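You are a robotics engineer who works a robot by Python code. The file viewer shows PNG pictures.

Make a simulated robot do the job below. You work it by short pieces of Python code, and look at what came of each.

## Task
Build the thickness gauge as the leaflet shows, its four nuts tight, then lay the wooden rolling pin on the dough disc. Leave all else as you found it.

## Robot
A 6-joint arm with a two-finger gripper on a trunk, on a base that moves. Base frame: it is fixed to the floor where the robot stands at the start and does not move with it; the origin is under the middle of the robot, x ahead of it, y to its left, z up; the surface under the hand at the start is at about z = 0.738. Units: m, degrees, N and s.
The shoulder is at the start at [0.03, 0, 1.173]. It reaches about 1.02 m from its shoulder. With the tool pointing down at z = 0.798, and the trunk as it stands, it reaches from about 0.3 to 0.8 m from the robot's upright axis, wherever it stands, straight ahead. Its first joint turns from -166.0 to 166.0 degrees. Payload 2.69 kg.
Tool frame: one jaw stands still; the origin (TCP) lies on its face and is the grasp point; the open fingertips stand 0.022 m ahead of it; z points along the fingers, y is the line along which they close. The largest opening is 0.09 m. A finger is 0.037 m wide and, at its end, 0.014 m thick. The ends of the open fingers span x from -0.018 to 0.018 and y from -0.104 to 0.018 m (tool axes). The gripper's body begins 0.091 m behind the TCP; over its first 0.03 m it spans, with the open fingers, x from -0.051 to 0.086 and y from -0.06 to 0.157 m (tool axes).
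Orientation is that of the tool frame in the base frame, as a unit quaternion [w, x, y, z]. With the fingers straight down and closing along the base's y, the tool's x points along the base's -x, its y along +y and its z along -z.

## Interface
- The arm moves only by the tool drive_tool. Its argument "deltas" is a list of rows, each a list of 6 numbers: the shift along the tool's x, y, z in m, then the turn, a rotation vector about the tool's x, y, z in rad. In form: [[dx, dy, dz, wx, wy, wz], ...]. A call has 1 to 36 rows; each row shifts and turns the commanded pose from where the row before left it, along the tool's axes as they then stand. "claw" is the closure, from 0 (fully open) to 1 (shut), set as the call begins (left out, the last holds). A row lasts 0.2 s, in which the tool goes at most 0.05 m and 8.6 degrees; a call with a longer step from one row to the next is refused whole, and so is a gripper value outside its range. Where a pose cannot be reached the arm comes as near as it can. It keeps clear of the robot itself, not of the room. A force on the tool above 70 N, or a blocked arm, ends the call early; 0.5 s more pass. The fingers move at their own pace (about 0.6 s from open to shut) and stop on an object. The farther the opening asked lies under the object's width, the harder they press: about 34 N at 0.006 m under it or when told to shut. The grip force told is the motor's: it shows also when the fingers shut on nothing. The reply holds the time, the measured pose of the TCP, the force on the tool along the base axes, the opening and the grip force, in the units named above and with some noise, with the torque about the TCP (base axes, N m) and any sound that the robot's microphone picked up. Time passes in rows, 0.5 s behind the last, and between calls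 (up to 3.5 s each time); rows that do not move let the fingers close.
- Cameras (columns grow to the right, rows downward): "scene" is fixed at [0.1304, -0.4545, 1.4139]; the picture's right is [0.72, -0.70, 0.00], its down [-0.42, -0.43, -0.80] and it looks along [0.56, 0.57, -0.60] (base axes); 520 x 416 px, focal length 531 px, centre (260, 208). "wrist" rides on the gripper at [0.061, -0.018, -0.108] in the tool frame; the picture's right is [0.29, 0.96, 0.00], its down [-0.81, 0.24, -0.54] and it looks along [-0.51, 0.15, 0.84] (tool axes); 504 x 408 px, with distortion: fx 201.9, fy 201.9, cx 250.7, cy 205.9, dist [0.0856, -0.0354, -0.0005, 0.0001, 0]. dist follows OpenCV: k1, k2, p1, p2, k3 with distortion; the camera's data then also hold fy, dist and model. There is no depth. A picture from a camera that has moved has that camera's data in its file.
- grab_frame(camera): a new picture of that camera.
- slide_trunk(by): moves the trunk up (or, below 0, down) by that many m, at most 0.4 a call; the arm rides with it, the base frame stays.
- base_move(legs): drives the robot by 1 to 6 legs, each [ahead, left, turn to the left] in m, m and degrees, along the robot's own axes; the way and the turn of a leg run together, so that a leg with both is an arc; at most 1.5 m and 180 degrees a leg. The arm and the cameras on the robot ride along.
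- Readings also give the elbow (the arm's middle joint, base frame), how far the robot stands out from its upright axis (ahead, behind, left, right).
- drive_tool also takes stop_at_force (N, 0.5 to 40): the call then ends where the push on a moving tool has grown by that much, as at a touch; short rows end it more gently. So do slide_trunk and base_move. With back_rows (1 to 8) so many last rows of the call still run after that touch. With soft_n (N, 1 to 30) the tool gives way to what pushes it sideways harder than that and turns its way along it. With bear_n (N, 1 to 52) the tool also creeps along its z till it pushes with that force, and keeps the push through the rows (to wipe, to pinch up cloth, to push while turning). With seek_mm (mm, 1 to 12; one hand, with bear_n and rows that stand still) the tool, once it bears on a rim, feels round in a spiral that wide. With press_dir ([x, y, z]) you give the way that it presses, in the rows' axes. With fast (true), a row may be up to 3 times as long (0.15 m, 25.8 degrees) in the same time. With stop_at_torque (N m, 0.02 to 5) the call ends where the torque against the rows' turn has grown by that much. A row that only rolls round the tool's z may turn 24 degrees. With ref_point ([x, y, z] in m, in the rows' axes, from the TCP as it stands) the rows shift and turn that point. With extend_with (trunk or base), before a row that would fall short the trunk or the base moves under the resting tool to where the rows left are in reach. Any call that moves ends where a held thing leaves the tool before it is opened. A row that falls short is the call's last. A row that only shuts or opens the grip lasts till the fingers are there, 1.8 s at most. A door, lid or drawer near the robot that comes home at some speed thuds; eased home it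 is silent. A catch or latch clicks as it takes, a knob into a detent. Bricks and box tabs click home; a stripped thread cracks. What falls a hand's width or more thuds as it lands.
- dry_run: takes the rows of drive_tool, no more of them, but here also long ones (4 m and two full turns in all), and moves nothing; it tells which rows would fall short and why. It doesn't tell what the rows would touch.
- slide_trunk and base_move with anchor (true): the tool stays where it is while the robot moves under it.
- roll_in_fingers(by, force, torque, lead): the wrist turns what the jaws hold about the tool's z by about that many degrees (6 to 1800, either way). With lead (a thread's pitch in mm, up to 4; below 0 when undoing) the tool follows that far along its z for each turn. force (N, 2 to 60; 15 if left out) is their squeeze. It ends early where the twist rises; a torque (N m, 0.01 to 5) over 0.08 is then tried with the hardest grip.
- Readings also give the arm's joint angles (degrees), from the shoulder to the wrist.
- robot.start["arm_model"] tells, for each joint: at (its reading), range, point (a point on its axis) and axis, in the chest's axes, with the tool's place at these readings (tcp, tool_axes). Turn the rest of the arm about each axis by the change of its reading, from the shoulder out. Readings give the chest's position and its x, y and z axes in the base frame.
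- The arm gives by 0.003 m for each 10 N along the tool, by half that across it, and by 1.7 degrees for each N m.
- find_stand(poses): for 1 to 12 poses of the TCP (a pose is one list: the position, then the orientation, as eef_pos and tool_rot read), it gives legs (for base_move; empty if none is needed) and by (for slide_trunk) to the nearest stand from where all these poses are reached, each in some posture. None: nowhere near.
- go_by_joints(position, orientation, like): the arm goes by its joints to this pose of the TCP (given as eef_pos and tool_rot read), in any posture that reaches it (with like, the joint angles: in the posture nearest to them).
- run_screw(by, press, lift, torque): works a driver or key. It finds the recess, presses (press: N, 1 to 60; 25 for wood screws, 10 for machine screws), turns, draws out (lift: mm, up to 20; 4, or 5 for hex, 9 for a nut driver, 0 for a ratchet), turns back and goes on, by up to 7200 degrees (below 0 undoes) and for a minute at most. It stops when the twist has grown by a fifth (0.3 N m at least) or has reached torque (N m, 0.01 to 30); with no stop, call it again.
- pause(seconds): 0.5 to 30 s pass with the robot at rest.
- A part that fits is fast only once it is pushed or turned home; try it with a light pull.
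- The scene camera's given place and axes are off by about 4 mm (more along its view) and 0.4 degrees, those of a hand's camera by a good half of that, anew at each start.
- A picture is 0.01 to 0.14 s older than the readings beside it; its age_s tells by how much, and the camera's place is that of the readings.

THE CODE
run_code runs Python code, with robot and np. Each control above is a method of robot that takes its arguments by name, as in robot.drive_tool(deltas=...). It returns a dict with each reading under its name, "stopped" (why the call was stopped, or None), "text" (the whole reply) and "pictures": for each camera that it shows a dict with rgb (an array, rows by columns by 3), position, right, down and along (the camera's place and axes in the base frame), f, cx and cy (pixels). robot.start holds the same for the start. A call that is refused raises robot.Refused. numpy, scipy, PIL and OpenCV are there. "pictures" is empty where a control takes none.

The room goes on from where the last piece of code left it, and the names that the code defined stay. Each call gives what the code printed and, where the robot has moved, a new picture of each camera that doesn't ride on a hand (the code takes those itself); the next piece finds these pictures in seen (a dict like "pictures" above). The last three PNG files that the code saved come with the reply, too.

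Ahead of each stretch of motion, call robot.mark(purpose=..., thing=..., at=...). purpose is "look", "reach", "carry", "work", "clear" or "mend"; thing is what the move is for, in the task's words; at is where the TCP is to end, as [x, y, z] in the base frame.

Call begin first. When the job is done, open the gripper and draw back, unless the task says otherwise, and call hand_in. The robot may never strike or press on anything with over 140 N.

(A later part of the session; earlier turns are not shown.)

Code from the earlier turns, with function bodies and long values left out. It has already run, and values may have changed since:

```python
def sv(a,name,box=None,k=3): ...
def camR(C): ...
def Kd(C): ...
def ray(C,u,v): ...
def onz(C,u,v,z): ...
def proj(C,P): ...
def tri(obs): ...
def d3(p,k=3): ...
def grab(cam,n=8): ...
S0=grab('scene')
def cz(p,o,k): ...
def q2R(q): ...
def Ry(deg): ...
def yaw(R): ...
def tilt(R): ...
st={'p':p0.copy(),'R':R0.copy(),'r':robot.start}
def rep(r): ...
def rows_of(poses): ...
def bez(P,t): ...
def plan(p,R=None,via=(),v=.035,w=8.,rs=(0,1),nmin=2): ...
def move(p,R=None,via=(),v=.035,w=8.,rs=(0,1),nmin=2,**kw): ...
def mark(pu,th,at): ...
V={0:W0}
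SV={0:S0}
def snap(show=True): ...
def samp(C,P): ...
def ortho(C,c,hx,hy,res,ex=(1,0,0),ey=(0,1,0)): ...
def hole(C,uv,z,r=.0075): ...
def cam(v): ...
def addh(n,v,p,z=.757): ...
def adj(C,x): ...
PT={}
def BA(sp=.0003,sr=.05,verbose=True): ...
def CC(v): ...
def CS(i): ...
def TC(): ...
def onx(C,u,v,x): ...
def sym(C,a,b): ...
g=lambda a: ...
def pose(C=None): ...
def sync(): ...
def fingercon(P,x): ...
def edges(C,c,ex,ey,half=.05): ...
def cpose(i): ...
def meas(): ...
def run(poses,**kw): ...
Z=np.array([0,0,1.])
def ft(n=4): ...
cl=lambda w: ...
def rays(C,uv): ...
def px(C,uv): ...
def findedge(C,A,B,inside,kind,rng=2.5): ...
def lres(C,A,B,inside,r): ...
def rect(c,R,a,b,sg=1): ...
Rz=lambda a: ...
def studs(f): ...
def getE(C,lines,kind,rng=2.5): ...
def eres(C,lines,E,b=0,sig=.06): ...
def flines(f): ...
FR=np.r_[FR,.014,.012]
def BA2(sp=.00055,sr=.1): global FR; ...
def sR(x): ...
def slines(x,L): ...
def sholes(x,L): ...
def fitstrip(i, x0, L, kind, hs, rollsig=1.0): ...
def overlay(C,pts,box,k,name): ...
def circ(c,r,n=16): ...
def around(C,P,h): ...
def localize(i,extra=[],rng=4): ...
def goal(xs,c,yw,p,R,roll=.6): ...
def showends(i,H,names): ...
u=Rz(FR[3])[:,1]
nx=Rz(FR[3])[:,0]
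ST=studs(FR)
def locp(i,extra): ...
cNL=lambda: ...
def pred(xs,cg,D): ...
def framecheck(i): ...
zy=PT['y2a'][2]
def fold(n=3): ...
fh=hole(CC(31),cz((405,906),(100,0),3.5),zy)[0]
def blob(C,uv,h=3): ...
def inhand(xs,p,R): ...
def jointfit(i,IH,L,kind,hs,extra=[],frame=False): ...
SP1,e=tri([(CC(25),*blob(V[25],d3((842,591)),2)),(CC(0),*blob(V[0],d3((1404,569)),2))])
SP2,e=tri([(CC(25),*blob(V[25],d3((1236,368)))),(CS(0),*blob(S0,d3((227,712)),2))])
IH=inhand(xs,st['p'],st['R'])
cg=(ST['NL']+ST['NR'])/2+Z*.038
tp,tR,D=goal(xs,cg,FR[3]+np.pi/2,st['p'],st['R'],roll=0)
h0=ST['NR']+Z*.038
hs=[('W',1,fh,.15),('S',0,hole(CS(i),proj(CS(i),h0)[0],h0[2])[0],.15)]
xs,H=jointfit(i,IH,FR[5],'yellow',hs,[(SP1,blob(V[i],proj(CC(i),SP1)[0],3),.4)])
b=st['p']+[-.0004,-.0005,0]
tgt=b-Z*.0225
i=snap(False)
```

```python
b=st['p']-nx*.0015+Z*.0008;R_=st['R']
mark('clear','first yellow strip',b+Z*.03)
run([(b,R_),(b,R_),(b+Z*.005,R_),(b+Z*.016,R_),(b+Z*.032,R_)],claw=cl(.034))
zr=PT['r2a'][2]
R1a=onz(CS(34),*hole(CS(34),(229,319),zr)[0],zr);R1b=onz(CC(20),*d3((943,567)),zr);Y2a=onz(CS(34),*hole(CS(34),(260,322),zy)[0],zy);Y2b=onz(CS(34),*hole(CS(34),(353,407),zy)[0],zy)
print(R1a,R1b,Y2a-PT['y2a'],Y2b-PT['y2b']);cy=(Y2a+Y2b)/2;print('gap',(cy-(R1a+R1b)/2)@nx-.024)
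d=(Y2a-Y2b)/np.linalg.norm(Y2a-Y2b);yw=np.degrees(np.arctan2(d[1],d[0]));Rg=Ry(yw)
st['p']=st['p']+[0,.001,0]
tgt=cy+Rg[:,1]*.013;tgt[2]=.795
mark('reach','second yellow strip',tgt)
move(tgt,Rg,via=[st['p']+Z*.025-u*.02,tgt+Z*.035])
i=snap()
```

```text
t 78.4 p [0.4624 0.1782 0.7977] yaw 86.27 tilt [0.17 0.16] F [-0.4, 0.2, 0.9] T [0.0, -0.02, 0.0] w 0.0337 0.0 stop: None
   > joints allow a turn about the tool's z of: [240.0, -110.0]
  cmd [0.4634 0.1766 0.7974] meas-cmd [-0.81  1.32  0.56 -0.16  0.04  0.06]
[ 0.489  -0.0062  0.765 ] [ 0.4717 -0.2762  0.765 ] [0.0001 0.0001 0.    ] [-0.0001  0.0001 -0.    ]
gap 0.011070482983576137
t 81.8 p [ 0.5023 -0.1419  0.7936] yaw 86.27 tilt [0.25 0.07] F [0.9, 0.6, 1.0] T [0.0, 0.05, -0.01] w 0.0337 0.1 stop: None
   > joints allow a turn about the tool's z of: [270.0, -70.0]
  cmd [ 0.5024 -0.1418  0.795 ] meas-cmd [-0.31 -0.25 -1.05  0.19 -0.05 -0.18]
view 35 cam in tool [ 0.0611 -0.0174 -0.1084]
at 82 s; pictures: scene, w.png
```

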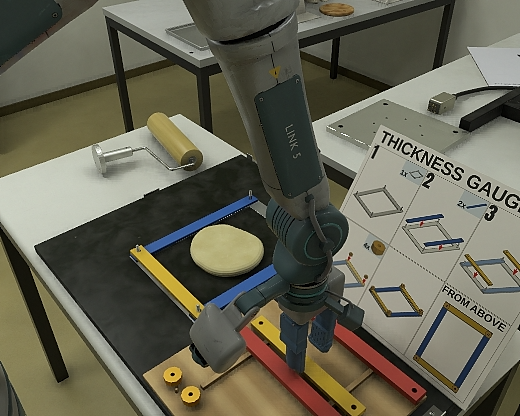

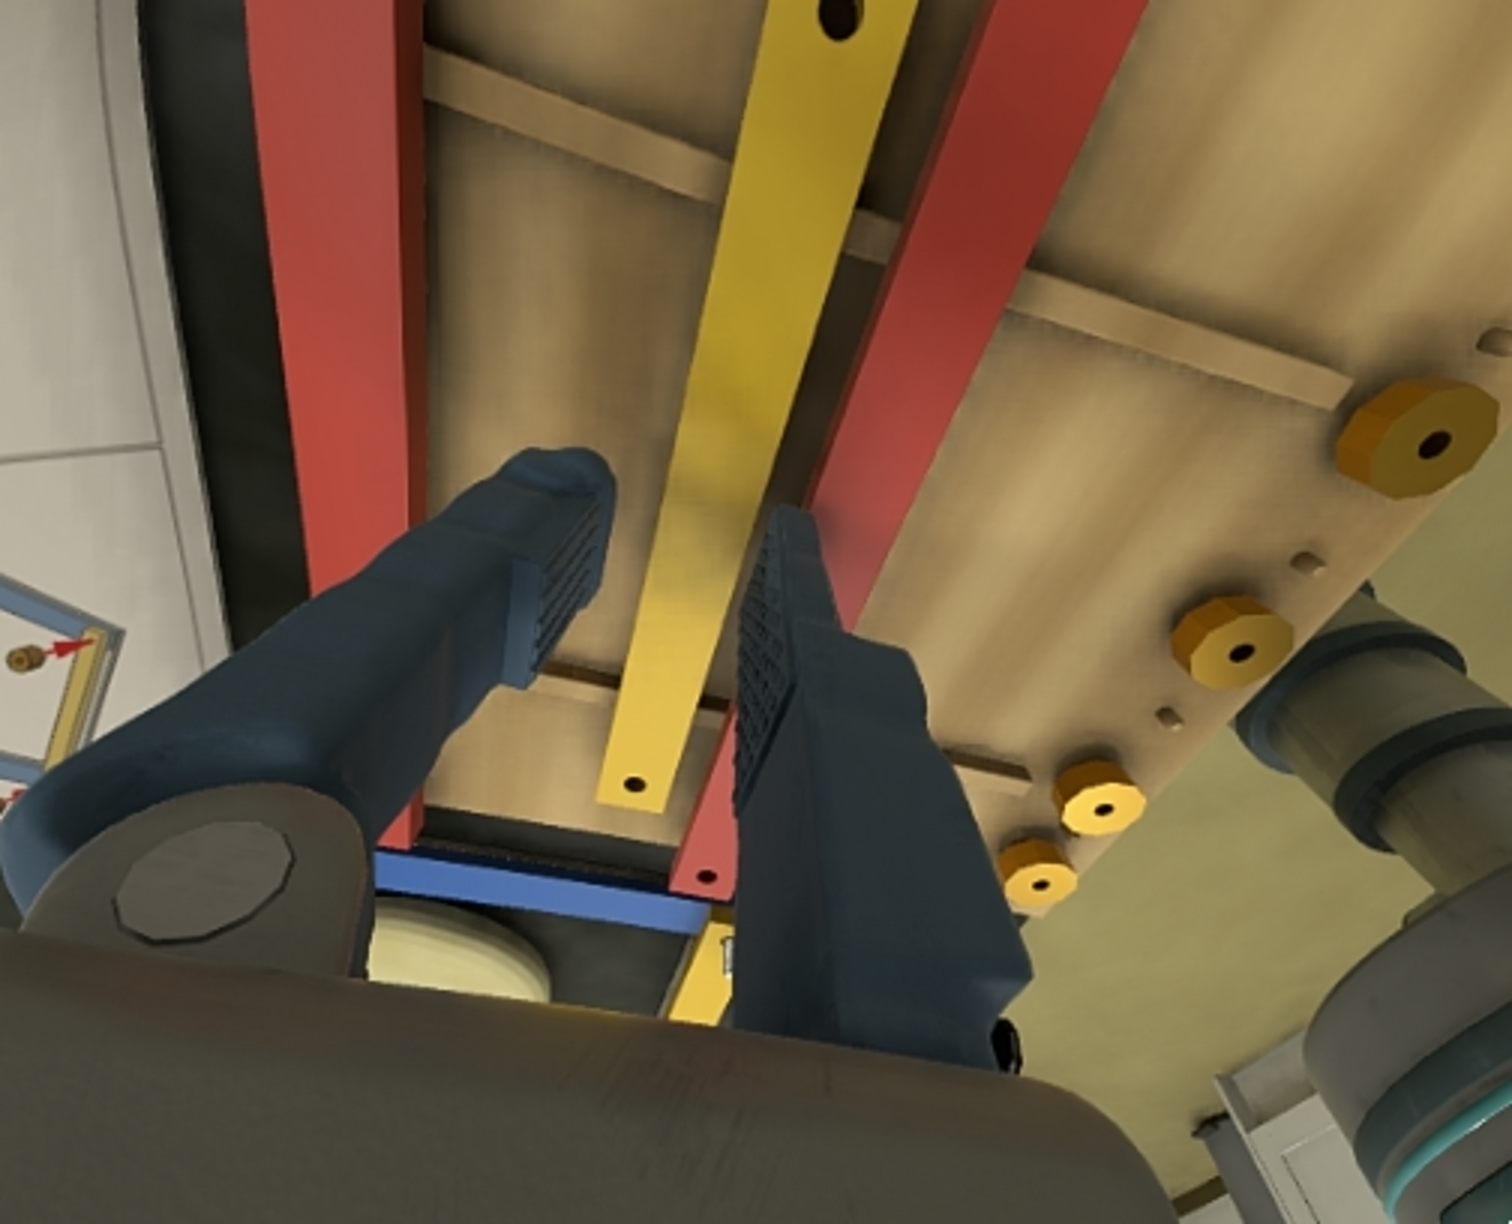

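```python
def nutobs(i,ks): return [(PT['n%d'%k],hole(CC(i),proj(CC(i),PT['n%d'%k])[0],PT['n%d'%k][2])[0],.3) for k in ks]
locp(35,nutobs(35,(1,2,3,4))+[(PT['y2a'],d3((634,784)),.25)])
st['p'],R=cpose(35);print(st['p'])
a=cy+Rg[:,1]*.007;a[2]=.7848
mark('reach','second yellow strip',a)
r=move(a,via=[a+Z*.006],v=.004,stop_at_force=2)
i=snap(False);locp(i,nutobs(i,(1,2,3,4))+[(PT['y2a'],hole(CC(i),proj(CC(i),PT['y2a'])[0],zy)[0],.2)]);p,R=cpose(i);print(p,R.T@(cy-p))
st['p']=p
a=np.r_[p[:2],.7848];e=cy+Rg[:,1]*.0142;e[2]=.7846
mark('work','red strip',e)
r=run([((a+e)/2,st['R']),(e,st['R']),(e-Z*.001+Rg[:,1]*.0008,st['R']),(e-Z*.003+Rg[:,1]*.0015,st['R']),(e-Z*.006+Rg[:,1]*.0015,st['R'])],stop_at_force=4)
i=snap(False);sv(V[i]['rgb'],'w.png',(100,0,420,350),3.5)
```

```text
loc cost 1.6 [ 0.1 -0.6  0.4]
[ 0.5021 -0.1425  0.7933]
t 83.5 p [ 0.5068 -0.142   0.7853] yaw 86.27 tilt [0.25 0.07] F [1.0, 0.1, 0.7] T [0.01, -0.02, -0.02] w 0.0337 0.1 stop: None
   > joints allow a turn about the tool's z of: [270.0, -70.0]
  cmd [ 0.5084 -0.1422  0.7848] meas-cmd [-1.26  0.68  0.6   0.2  -0.06 -0.16]
view 36 cam in tool [ 0.0598 -0.0184 -0.1079]
loc cost 1.9 [-0.7 -0.5 -0.2]
[ 0.508  -0.1419  0.7853] [ 0.0004 -0.0074  0.0235]
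t 85.1 p [ 0.5008 -0.1401  0.7835] yaw 86.27 tilt [0.25 0.07] F [0.3, 0.3, -0.6] T [-0.02, 0.02, 0.05] w 0.0337 0.1 stop: stopped in row 5: the force on the tool changed by as much as was asked; the commanded pose now lies on the row's line, as far along as the tool got
   > joints allow a turn about the tool's z of: [270.0, -70.0]
   > stopped in row 5: the force on the tool changed by as much as was asked; the commanded pose now lies on the row's line, as far along as the tool got
  cmd [ 0.4997 -0.1417  0.7786] meas-cmd [ 0.79  0.67  5.5   0.17  0.05 -0.28]
  cmd now [ 0.4997 -0.1417  0.7841]
view 37 cam in tool [ 0.0625 -0.0174 -0.1089]
at 85 s; pictures: scene, w.png
```

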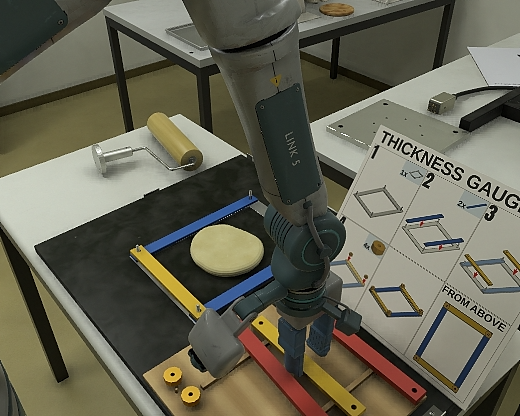

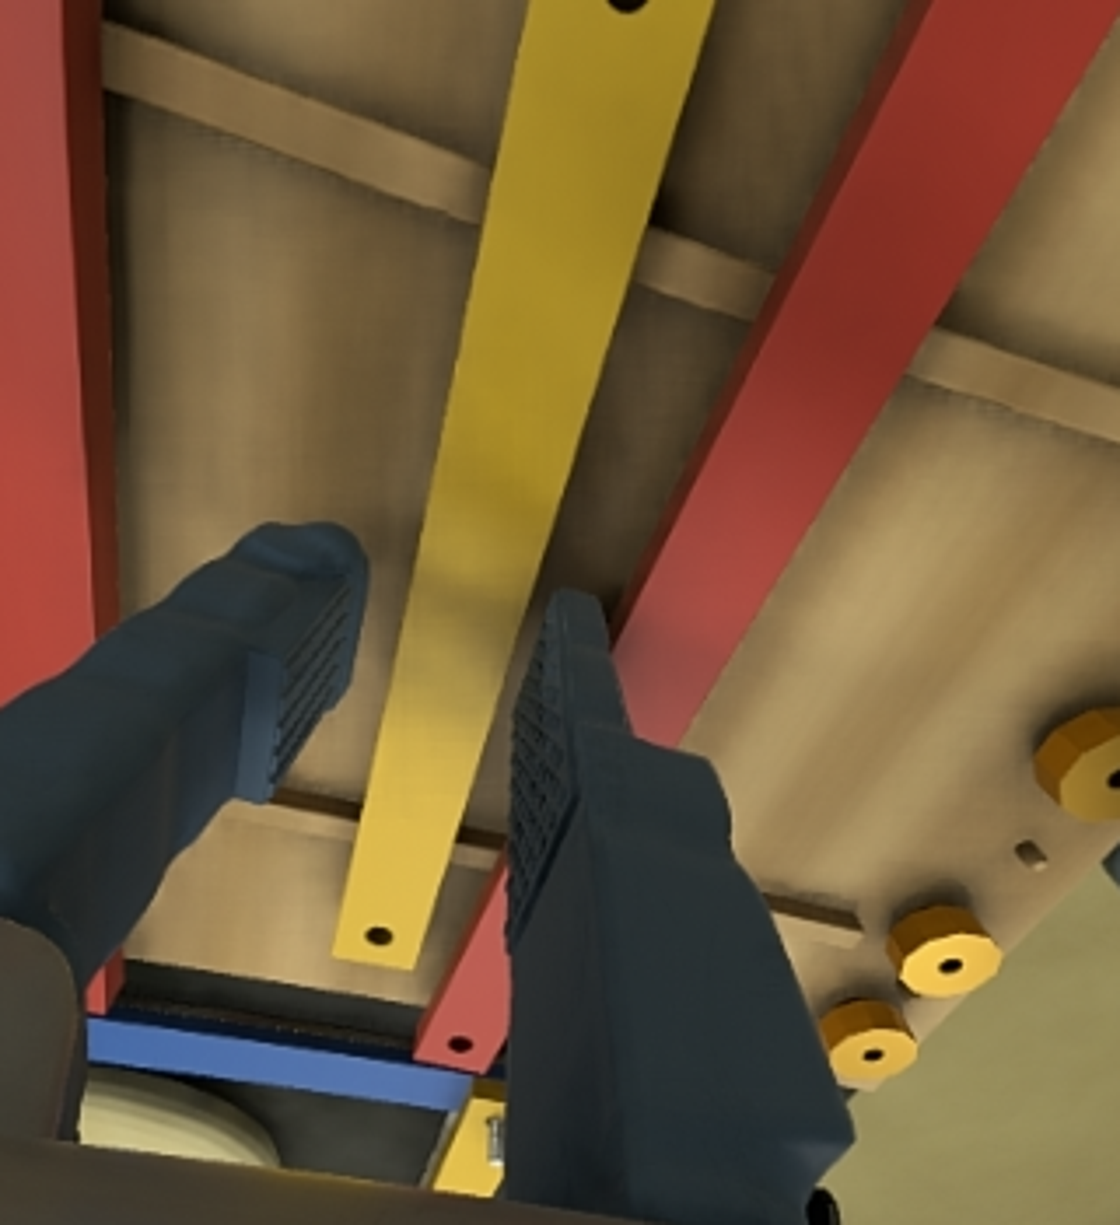

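```python
locp(i,nutobs(i,(1,2,3))+[(PT['y2a'],hole(CC(i),proj(CC(i),PT['y2a'])[0],zy)[0],.2)]);p,R=cpose(i);print(p,R.T@(cy-p))
print([e for e in edges(CC(i),np.r_[p[:2],zr]+Rg[:,0]*.04,Rg[:,0],Rg[:,1],.035) if e[1]>2])
st['p']=p
tgt=cy+Rg[:,1]*.0128;tgt[2]=.7688
mark('reach','second yellow strip',tgt)
r=move(tgt,via=[np.r_[tgt[:2],.7845]]*2,v=.004,stop_at_force=5)
if not r['stopped']:
    r=run([(st['p'],st['R'])],claw=cl(.016))
i=snap(False);sv(V[i]['rgb'],'w.png',(100,0,420,350),3.5)
```

```text
loc cost 0.6 [ 0.2 -0.1  0.1]
[ 0.5003 -0.1411  0.784 ] [ 0.0007 -0.0152  0.0223]
[(18.4, 8.3), (-3.7, 14.4), (-26.9, 8.5)]
t 86.8 p [ 0.5016 -0.1414  0.7709] yaw 86.27 tilt [0.25 0.07] F [-0.1, 0.4, 0.3] T [-0.01, 0.0, -0.04] w 0.0337 0.1 stop: None
   > joints allow a turn about the tool's z of: [270.0, -70.0]
  cmd [ 0.5026 -0.1419  0.7688] meas-cmd [-1.32  0.03  1.51  0.2  -0.01 -0.24]
t 87.9 p [ 0.5005 -0.1415  0.7692] yaw 86.27 tilt [0.25 0.23] F [-1.4, 0.5, 0.7] T [-0.1, 0.04, -0.02] w 0.0228 33.7 stop: None
   > mean force: [0.39, 0.29, 0.1]
   > joints allow a turn about the tool's z of: [270.0, -70.0]
  cmd [ 0.5026 -0.1419  0.7688] meas-cmd [-1.69  0.31  0.61  0.28  0.1  -0.29]
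view 38 cam in tool [ 0.061  -0.0185 -0.108 ]
at 88 s; pictures: scene, w.png
```

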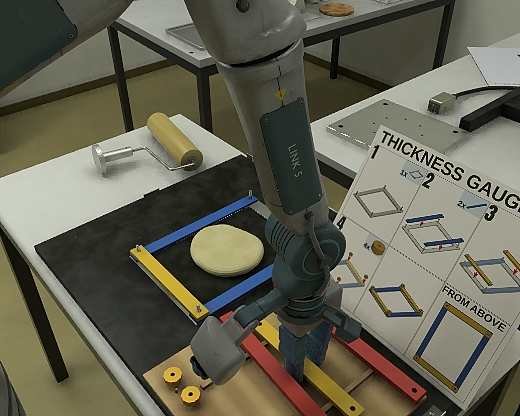

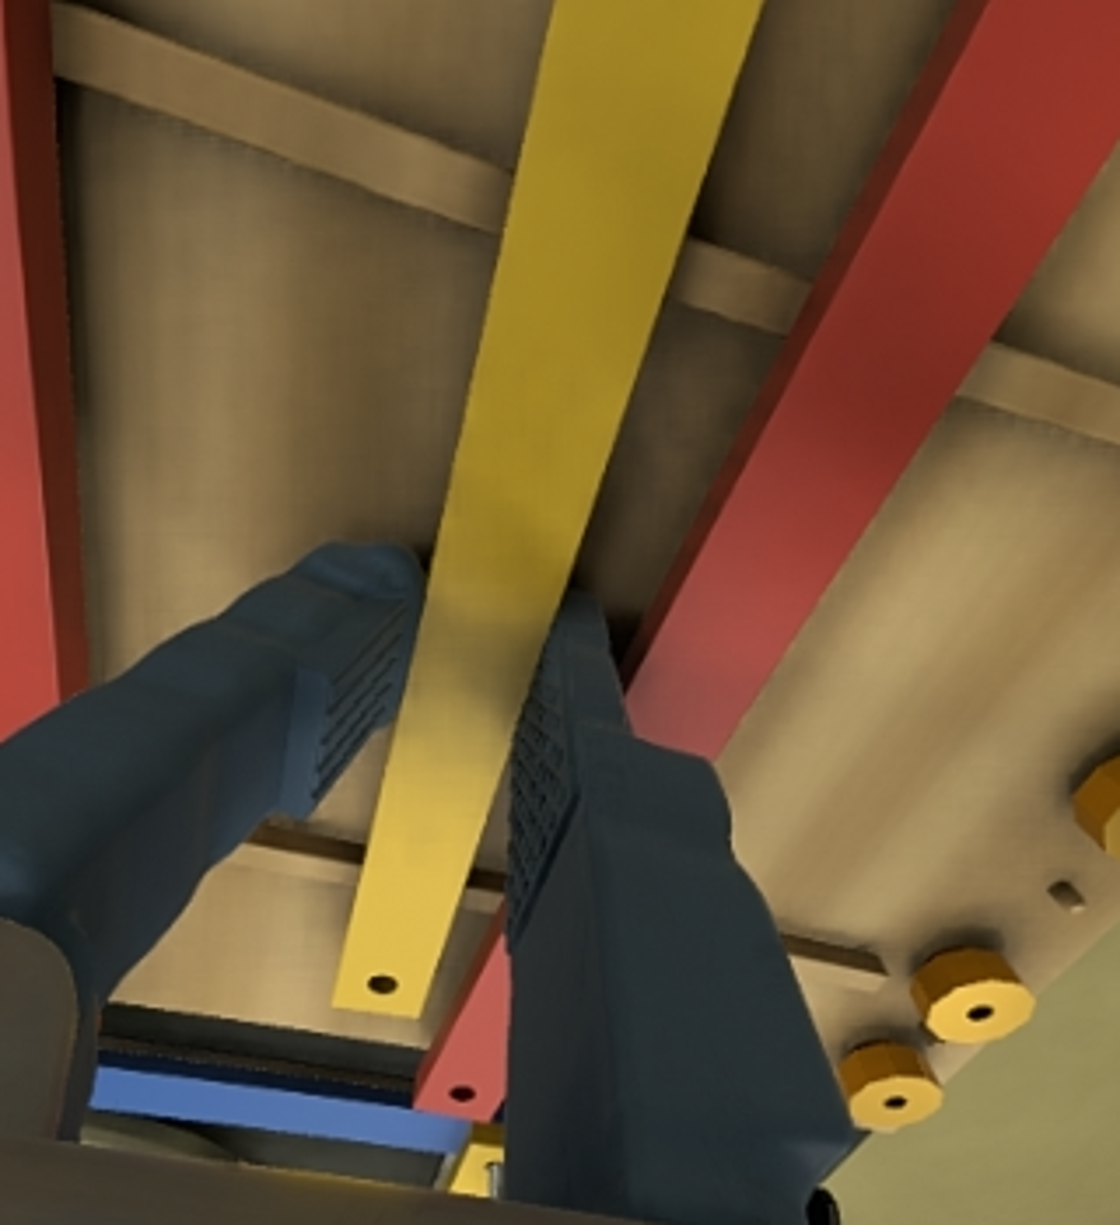

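```python
LP=[tri([(CS(0),*d3(a)),(CC(0),*d3(b))]) for a,b in [((974,773),(639,749)),((1053,763),(525,795)),((1016,836),(561,693)),((1098,830),(438,733)),((1137,738),(385,873)),((918,840),(697,655))]]
print([(p.round(4),e) for p,e in LP])
BL=LP[-1][0];BR,e=tri([(CS(0),*d3((1393,1230))),(CC(20),*d3((357,119)))]);print(BR,e)
q,e=tri([(CS(0),*d3((1119,866))),(CC(15),*d3((10,572)))]);print(q,e)
PP=np.array([p for p,e in LP]+[BR]);cL=PP.mean(0);nL=np.linalg.svd(PP-cL)[2][2];nL*=-np.sign(nL[0]);print(nL,(PP-cL)@nL)
def onL(C,u_,v_): r=ray(C,u_,v_);return C['position']+r*((cL-C['position'])@nL)/(r@nL)
TL=onL(CS(0),*d3((1143,376)));eU=(TL-BL)/np.linalg.norm(TL-BL);eR=(BR-BL)/np.linalg.norm(BR-BL);print(BL,TL,eU@eR,onL(CC(0),*d3((606,1010))))
def dleaf(P):
    P=np.atleast_2d(P);a=np.clip((P-BL)@eU,0,np.linalg.norm(TL-BL));b=np.clip((P-BL)@eR,0,.335);c=np.clip((P-BL)@nL,-.004,0)
    return np.linalg.norm(P-BL-a[:,None]*eU-b[:,None]*eR-c[:,None]*nL,axis=1)
locp(38,nutobs(38,(1,2,3)))
p,R=cpose(38);fh=hole(CC(38),cz((382,984),(100,0),3.5),zy)[0];Hf=onz(CC(38),*fh,zy);print(R.T@(Hf-p))
ywr=np.radians(yaw(R)+.1);xs=np.r_[Hf-Rz(ywr)[:,0]*FR[5]/2,0,0,ywr,.0119,.0122,0,0];IH=inhand(xs,p,R)
st['p'],st['R']=p,R
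cg=(ST['FL']+ST['FR'])/2+Z*.047
tp,tR,D=goal(xs,cg,FR[3]+np.pi/2,p,R,roll=0);print(tp,yaw(tR),tilt(tR))
poses=plan(tp,tR,via=[p+Z*.06,p+Z*.08,[.5,.2,.83],[.6,.15,.83],tp+Z*.03],v=.03)
tpts=np.array([[.11,-.024,.01],[.11,0,.01],[.086,-.035,-.1],[.03,-.06,-.09]])
print('clearance',min(dleaf(q+tpts@Q.T).min() for q,Q in poses),len(poses));print(robot.dry_run(deltas=rows_of(poses))['text'])
```

```text
[(array([ 0.683 , -0.0366,  0.7928]), [array([ 0.1, -0.1]), array([ 0. , -0.2])]), (array([ 0.6963, -0.0802,  0.82  ]), [array([ 0. , -0.1]), array([ 0. , -0.2])]), (array([ 0.6709, -0.0788,  0.7798]), [array([-0.1,  0.1]), array([-0. ,  0.1])]), (array([ 0.6836, -0.1224,  0.8065]), [array([-0.,  0.]), array([-0.,  0.])]), (array([ 0.7114, -0.1205,  0.8545]), [array([ 0.1, -0.3]), array([ 0. , -0.5])]), (array([ 0.6582, -0.0182,  0.7425]), [array([-0.2,  0.2]), array([-0.1,  0.3])])]
[ 0.6241 -0.3439  0.7466] [array([0.1, 0. ]), array([0.2, 0.2])]
[ 0.6952 -0.1553  0.8028] [array([13.8, -3.5]), array([51. , 20.2])]
[-0.8603  0.0931  0.5012] [ 0.0011 -0.0007  0.0012 -0.0005 -0.0001 -0.001   0.    ]
[ 0.6582 -0.0182  0.7425] [ 0.8058 -0.033   1.0007] 0.008335902456669361 [ 0.737  -0.0245  0.881 ]
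loc cost 0.5 [-0.1 -0.2 -0.3]
[-0.0974 -0.0111  0.0083]
[0.7332 0.1289 0.798 ] 86.38486287233553 [0.2823 0.1011]
clearance 0.045335489393489435 18
every row is in reach
at 88 s; pictures: scene
```

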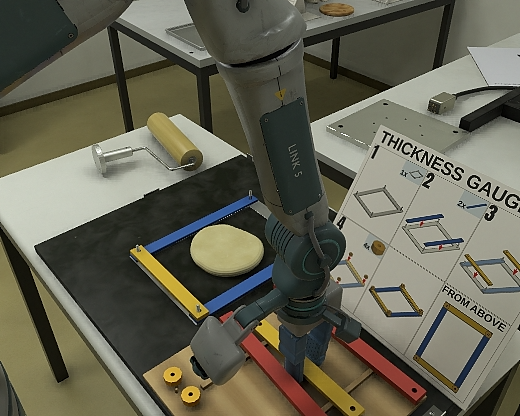

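```python
mark('carry','second yellow strip',tp)
run(poses)
i=snap();sv(SV[i]['rgb'],'s.png',(200,100,380,280),7)
```

```text
t 92.7 p [0.733  0.1308 0.7993] yaw 86.84 tilt [ 0.16 -0.  ] F [-0.2, 0.0, -1.5] T [-0.04, 0.03, -0.01] w 0.0228 33.4 stop: None
   > joints allow a turn about the tool's z of: [240.0, -90.0]
  cmd [0.7332 0.1289 0.798 ] meas-cmd [ 0.31  1.66  1.4  -0.32 -0.21  0.32]
view 39 cam in tool [ 0.061  -0.0186 -0.108 ]
at 93 s; pictures: scene, w.png, s.png
```

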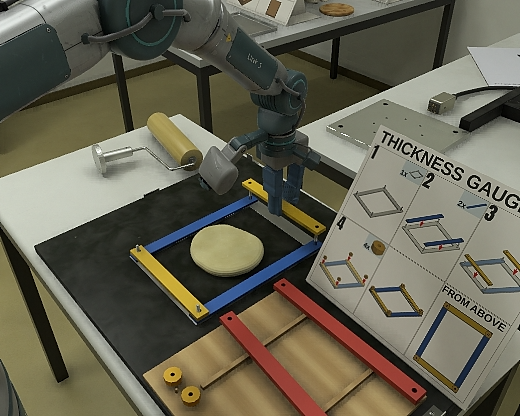

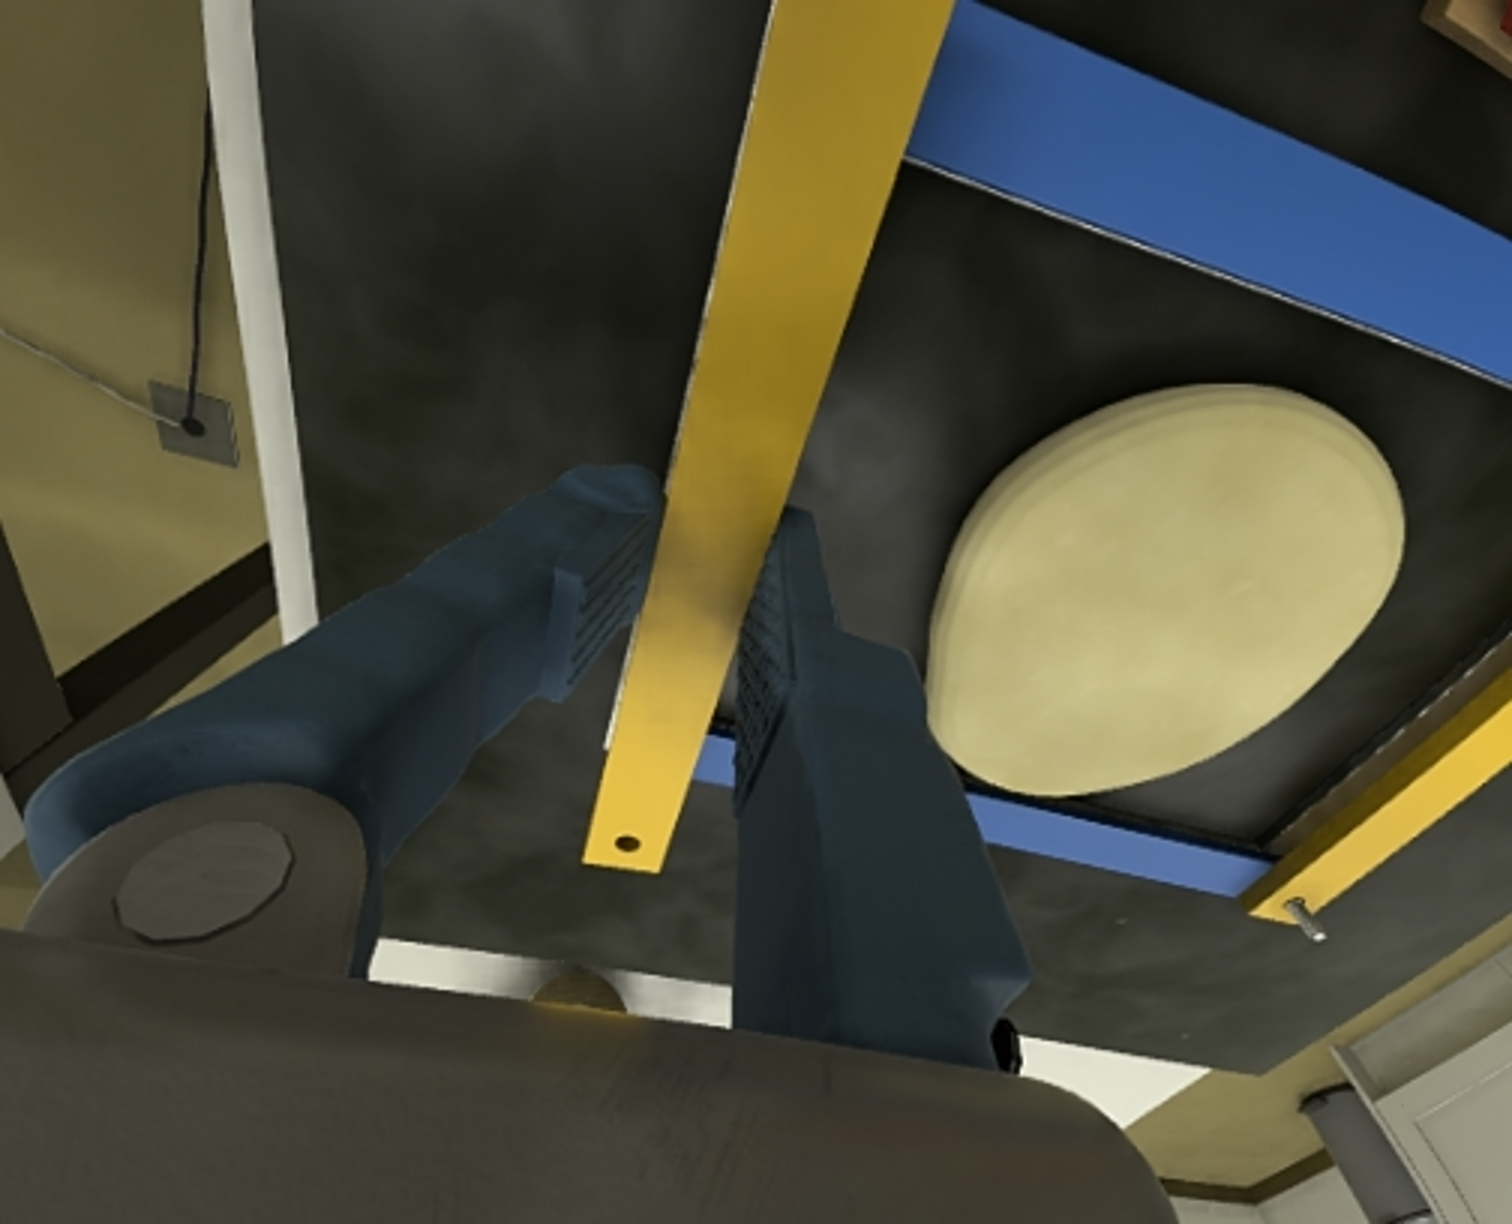

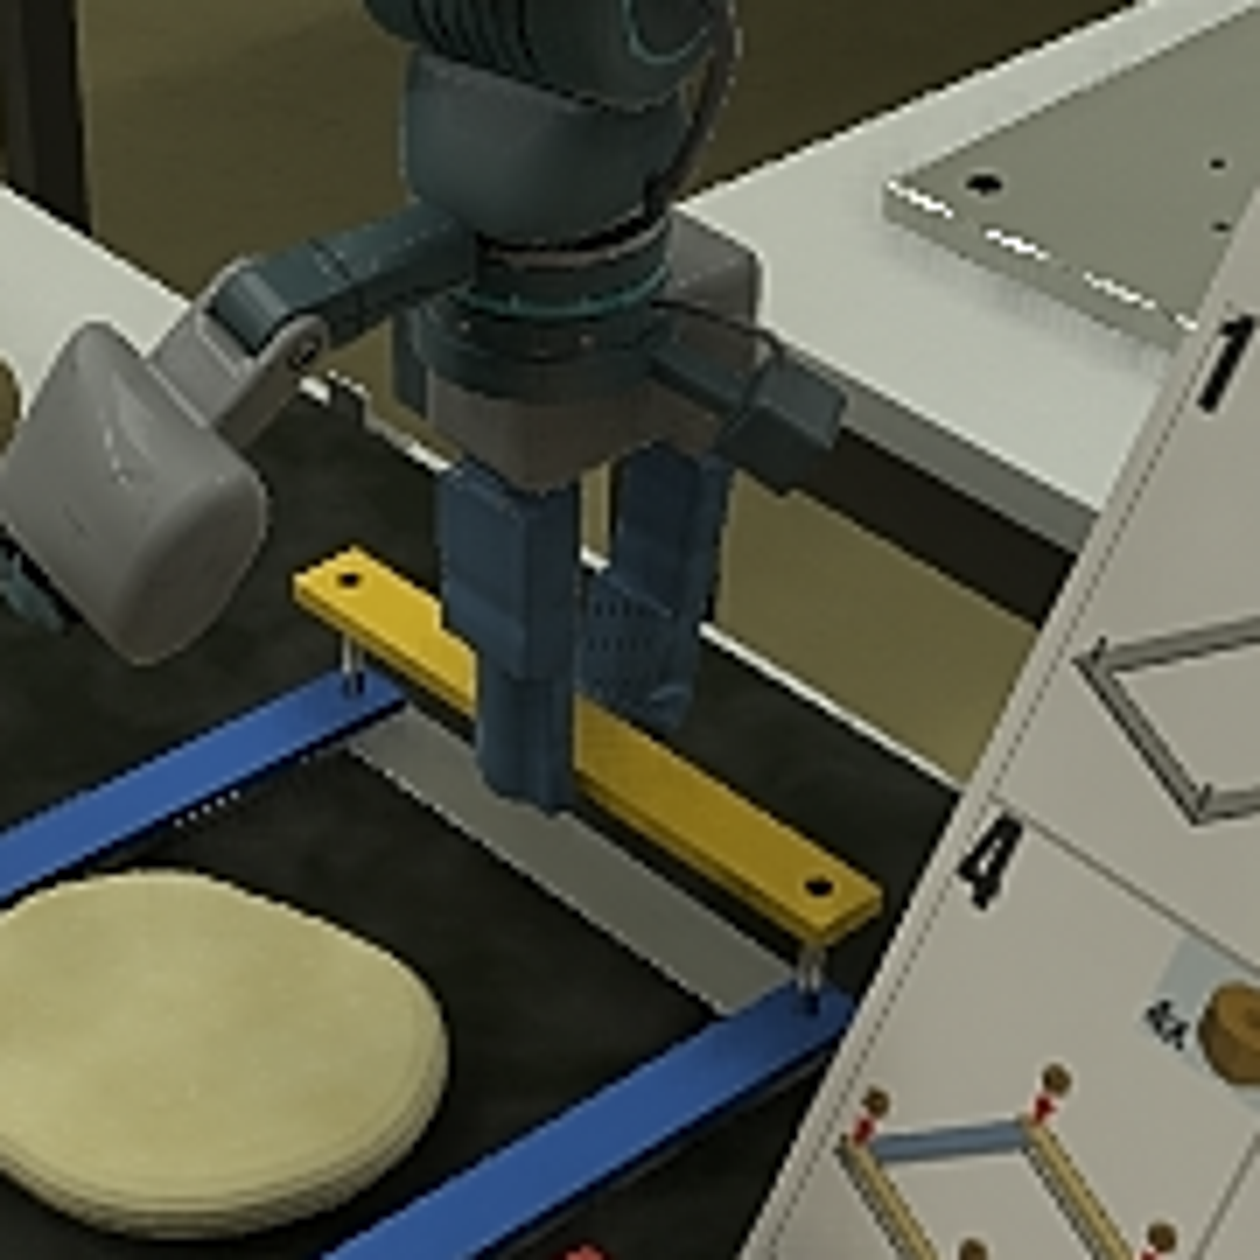

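```python
tipNL=ST['NL']+Z*.0275
hs=[('W',1,fh,.15),('S',0,hole(CS(39),cz((819,886),(200,100),7),.792)[0],.15),('S',1,hole(CS(39),cz((349,579),(200,100),7),.792)[0],.15)]
xs,H=jointfit(39,IH,FR[5],'yellow',hs,[(SP1,blob(V[39],d3((1122,920)),2),.5),(tipNL,d3((1319,936)),.5)]);print(H[0]-ST['FR'],H[1]-ST['FL'])
st['p'],st['R']=cpose(39);IH=inhand(xs,st['p'],st['R'])
cg=(ST['FL']+ST['FR'])/2+Z*.0385
tp,tR,D=goal(xs,cg,FR[3]+np.pi/2,st['p'],st['R'],roll=0);print(tp-st['p'])
assert np.linalg.norm((tp-st['p'])[:2])<.005
mark('carry','second yellow strip',tp)
move(tp,tR,v=.006)
i=snap(False)
hs=[('W',1,fh,.15)]+[('S',k,hole(CS(i),proj(CS(i),ST[n]+Z*.038)[0],.781)[0],.15) for k,n in enumerate(('FR','FL'))]
xs,H=jointfit(i,IH,FR[5],'yellow',hs,[(SP1,blob(V[i],proj(CC(i),SP1)[0],3),.5)]);print(H[0]-ST['FR'],H[1]-ST['FL'])
showends(i,H,('FR','FL'))
```

```text
cost 14.7 rpy [-1.33  0.2  86.91] dev/sig [ 1.1 -2.  -0.6 -0.1  1.3  0.6  0.6 -0.4  0.1 -1.3 -0.5  0.2  0.1 -0.7 -0.6 -0.2]
[('W', 1, array([-0.05, -0.05])), ('S', 0, array([-0.06,  0.04])), ('S', 1, array([-0.05,  0.06]))] [array([0.65, 0.12]), array([-0.16,  0.32])]
{'S': [(0, 60, 0.07), (1, 21, 0.14), (3, 5, -0.01)], 'W': [(0, 268, 0.05), (1, 201, 0.04), (3, 21, 0.06)]} []
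[ 0.0004 -0.0006  0.0483] [-0.0011 -0.0005  0.0476]
[ 0.0004  0.0006 -0.0094]
t 93.6 p [0.7326 0.1311 0.7876] yaw 86.27 tilt [-0.08  0.08] F [-0.2, -0.6, -0.4] T [0.01, 0.01, -0.01] w 0.0228 32.9 stop: None
   > joints allow a turn about the tool's z of: [240.0, -90.0]
  cmd [0.733  0.1293 0.7895] meas-cmd [ 0.32  2.05 -0.98 -0.02 -0.06 -0.08]
view 40 cam in tool [ 0.0606 -0.0191 -0.1092]
cost 14.8 rpy [-1.73  0.17 86.46] dev/sig [ 0.6 -2.1 -1.8  0.4  1.4  0.1  0.2  0.  -0.5 -0.5  0.2 -0.  -0.1 -0.7 -0.9 -0.1]
[('W', 1, array([-0.09, -0.05])), ('S', 0, array([0.02, 0.05])), ('S', 1, array([-0.05, -0.01]))] [array([0.63, 0.21])]
{'S': [(0, 60, 0.04), (1, 25, 0.02), (3, 5, -0.1)], 'W': [(0, 268, 0.09), (1, 208, 0.07), (3, 21, 0.09)]} []
[-0.     -0.0005  0.0382] [ 0.0001 -0.0005  0.0377]
at 94 s; pictures: scene, a.png
```

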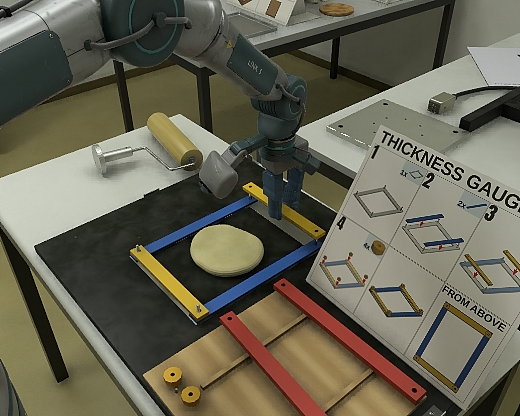

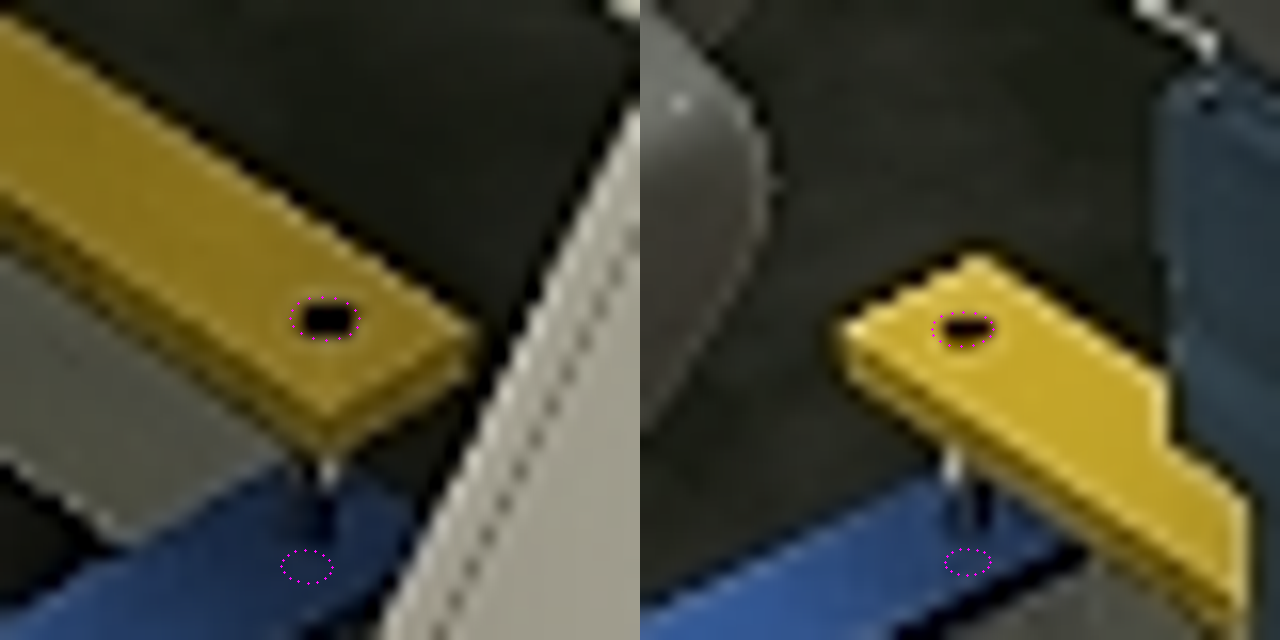

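```python
framecheck(39)
b=st['p']+[0,.0003,0];tgt=b-Z*.0235
mark('carry','second yellow strip',tgt)
move(tgt,via=[b,b],v=.004,stop_at_force=4)
i=snap(False);sv(SV[i]['rgb'],'s.png',(220,150,350,270),8);sv(V[i]['rgb'],'w.png')
```

```text
frame [(2, 35, -0.02)]
t 95.5 p [0.7322 0.1307 0.7716] yaw 86.19 tilt [0.08 0.08] F [0.2, 1.5, -0.1] T [0.06, -0.03, 0.0] w 0.0228 33.6 stop: stopped in row 7: the force on the tool changed by as much as was asked; the commanded pose now lies on the row's line, as far along as the tool got
   > joints allow a turn about the tool's z of: [240.0, -90.0]
   > stopped in row 7: the force on the tool changed by as much as was asked; the commanded pose now lies on the row's line, as far along as the tool got
  cmd [0.733  0.1296 0.766 ] meas-cmd [-0.77  1.17  6.49 -0.01  0.08 -0.16]
  cmd now [0.733  0.1296 0.7725]
view 41 cam in tool [ 0.0608 -0.018  -0.1093]
at 96 s; pictures: scene, s.png, w.png
```

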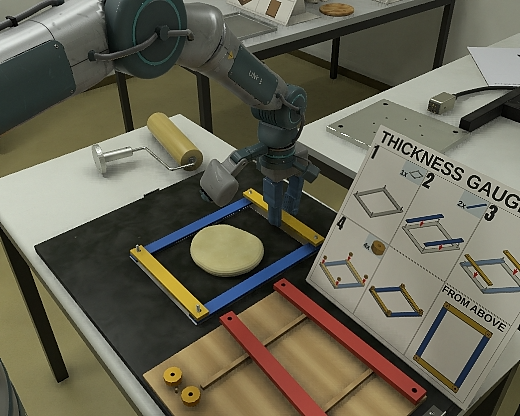

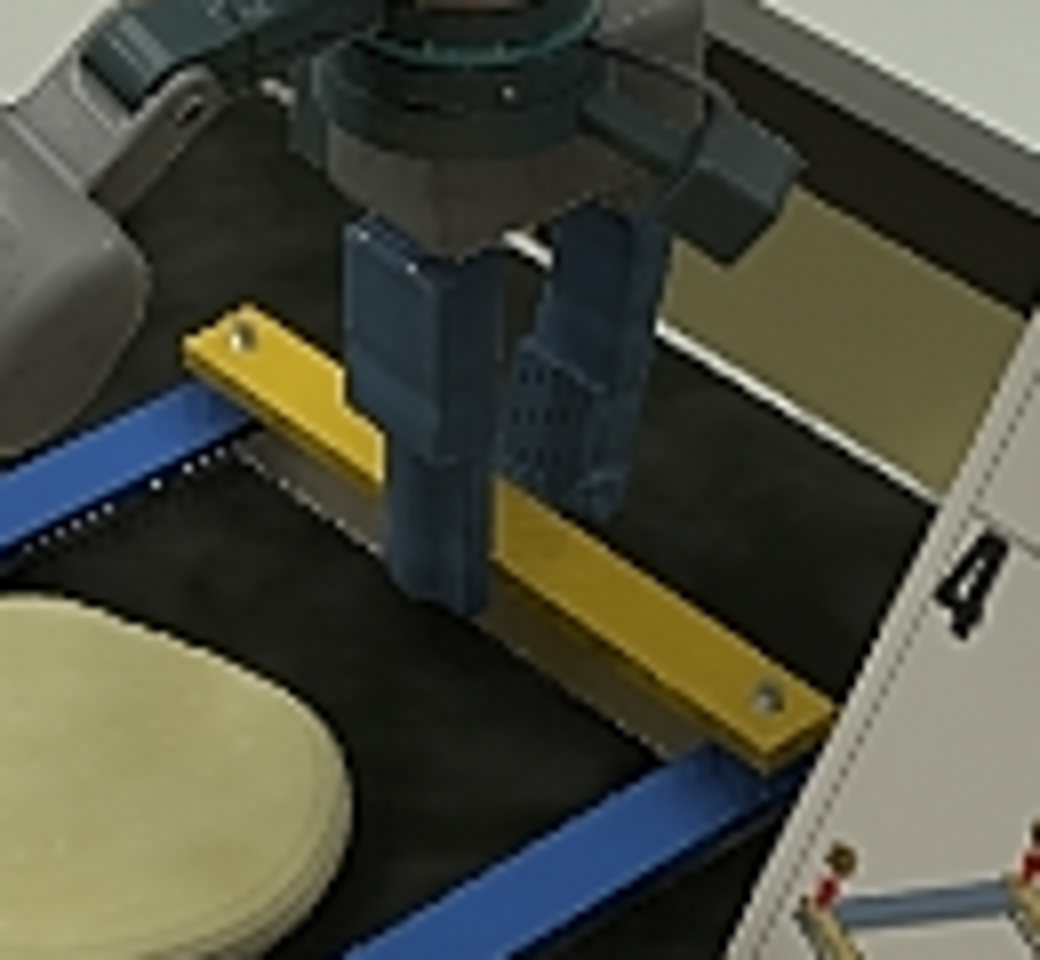

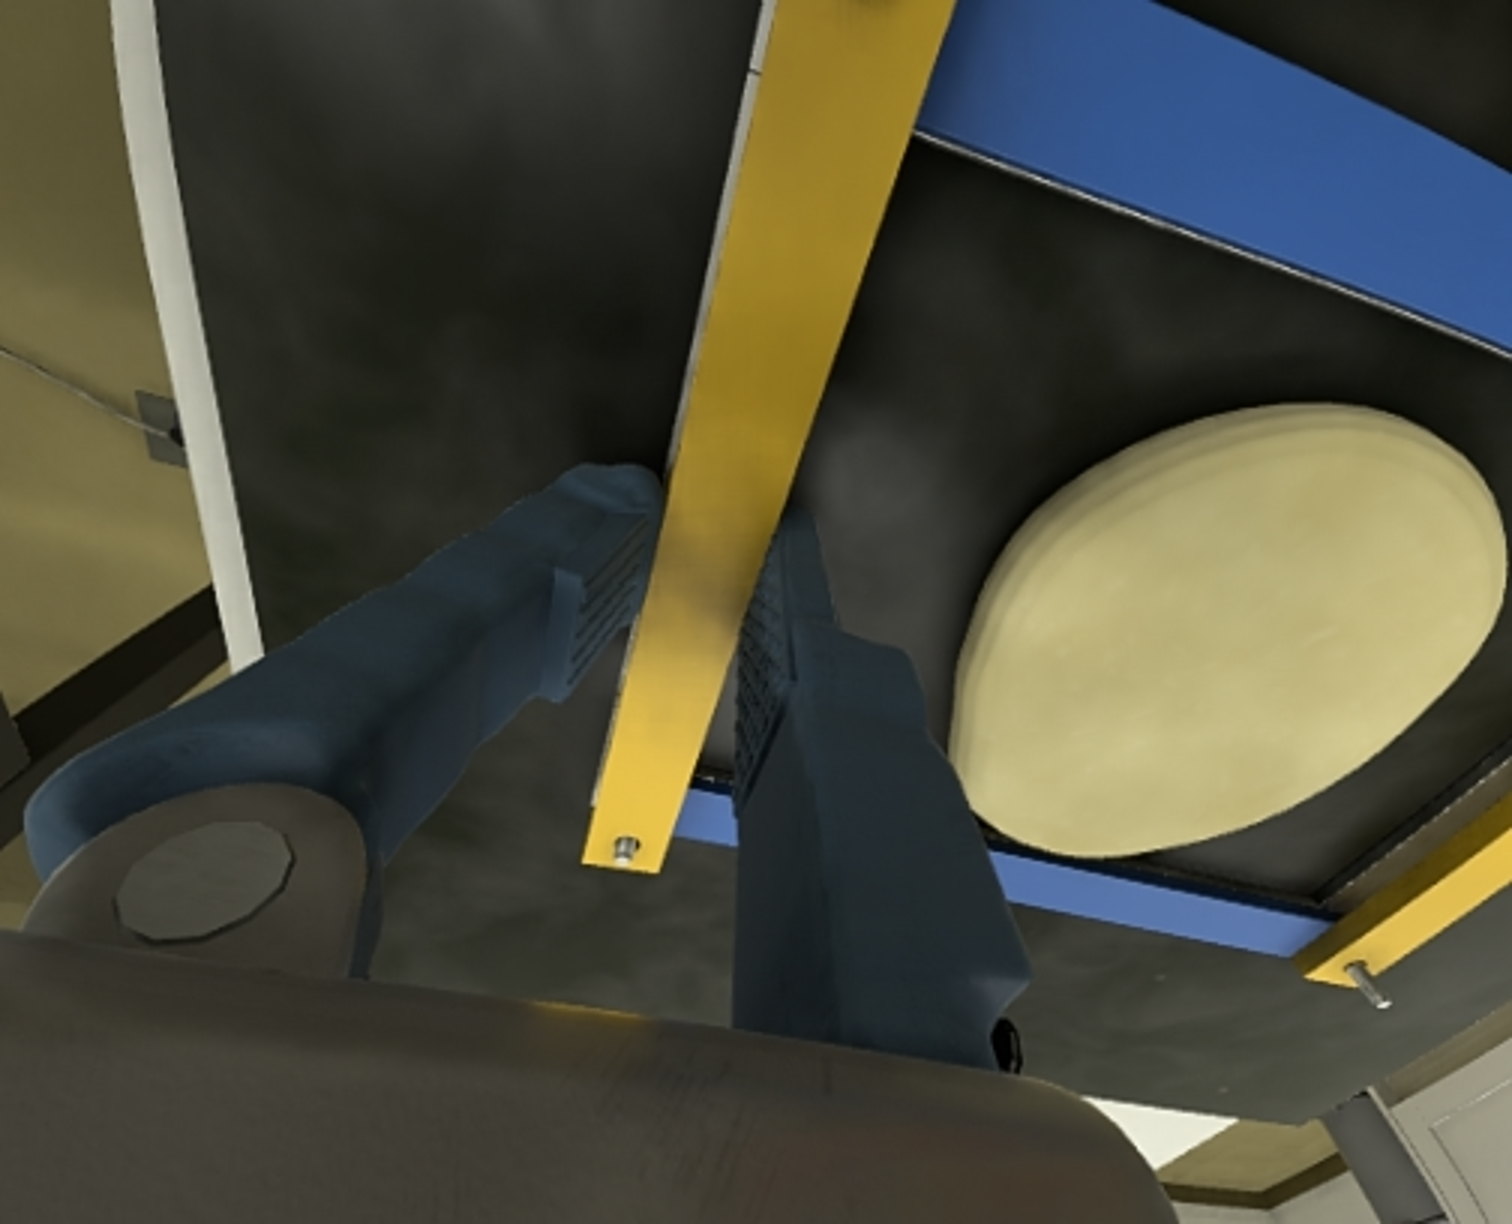

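```python
b=st['p']+[.0004,.0008,0];tgt=b-Z*.0065
mark('carry','second yellow strip',tgt)
move(tgt,via=[b],v=.003,stop_at_force=5)
b=st['p']-nx*.0015+Z*.0006;R_=st['R']
mark('clear','second yellow strip',b+Z*.03)
run([(b,R_),(b,R_),(b+Z*.005,R_),(b+Z*.016,R_),(b+Z*.032,R_)],claw=cl(.036))
i=snap()
c0=np.array([.37,-.125,.761])
ims=[ortho(C,c0,.04,.125,.00017)[0] for C in (CC(35),CC(1),CS(39))]
sv(np.vstack(ims),'a.png',k=1)
c0=np.array([.37,-.125,.7535])
ims=[ortho(C,c0,.04,.125,.00017)[0] for C in (CC(35),CC(30),CS(39))]
sv(np.vstack(ims),'b.png',k=1)
```

```text
t 96.7 p [0.7348 0.1314 0.7737] yaw 86.19 tilt [0. 0.] F [1.3, 0.0, 0.2] T [0.21, -0.07, 0.05] w 0.0228 33.3 stop: stopped in row 3: the force on the tool changed by as much as was asked; the commanded pose now lies on the row's line, as far along as the tool got
   > joints allow a turn about the tool's z of: [240.0, -90.0]
   > stopped in row 3: the force on the tool changed by as much as was asked; the commanded pose now lies on the row's line, as far along as the tool got
  cmd [0.7334 0.1304 0.766 ] meas-cmd [ 1.36  0.96  7.13 -0.08 -0.16 -0.18]
  cmd now [0.7333 0.1302 0.7731]
t 98.0 p [0.733  0.1311 0.8063] yaw 86.19 tilt [0. 0.] F [-0.5, -0.5, 0.2] T [0.0, 0.0, 0.05] w 0.0357 0.0 stop: None
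   > joints allow a turn about the tool's z of: [240.0, -90.0]
  cmd [0.7318 0.1303 0.8057] meas-cmd [ 1.09  0.85 -0.11 -0.02 -0.15 -0.08]
view 42 cam in tool [ 0.061  -0.0176 -0.106 ]
at 98 s; pictures: scene, w.png, a.png, b.png
```

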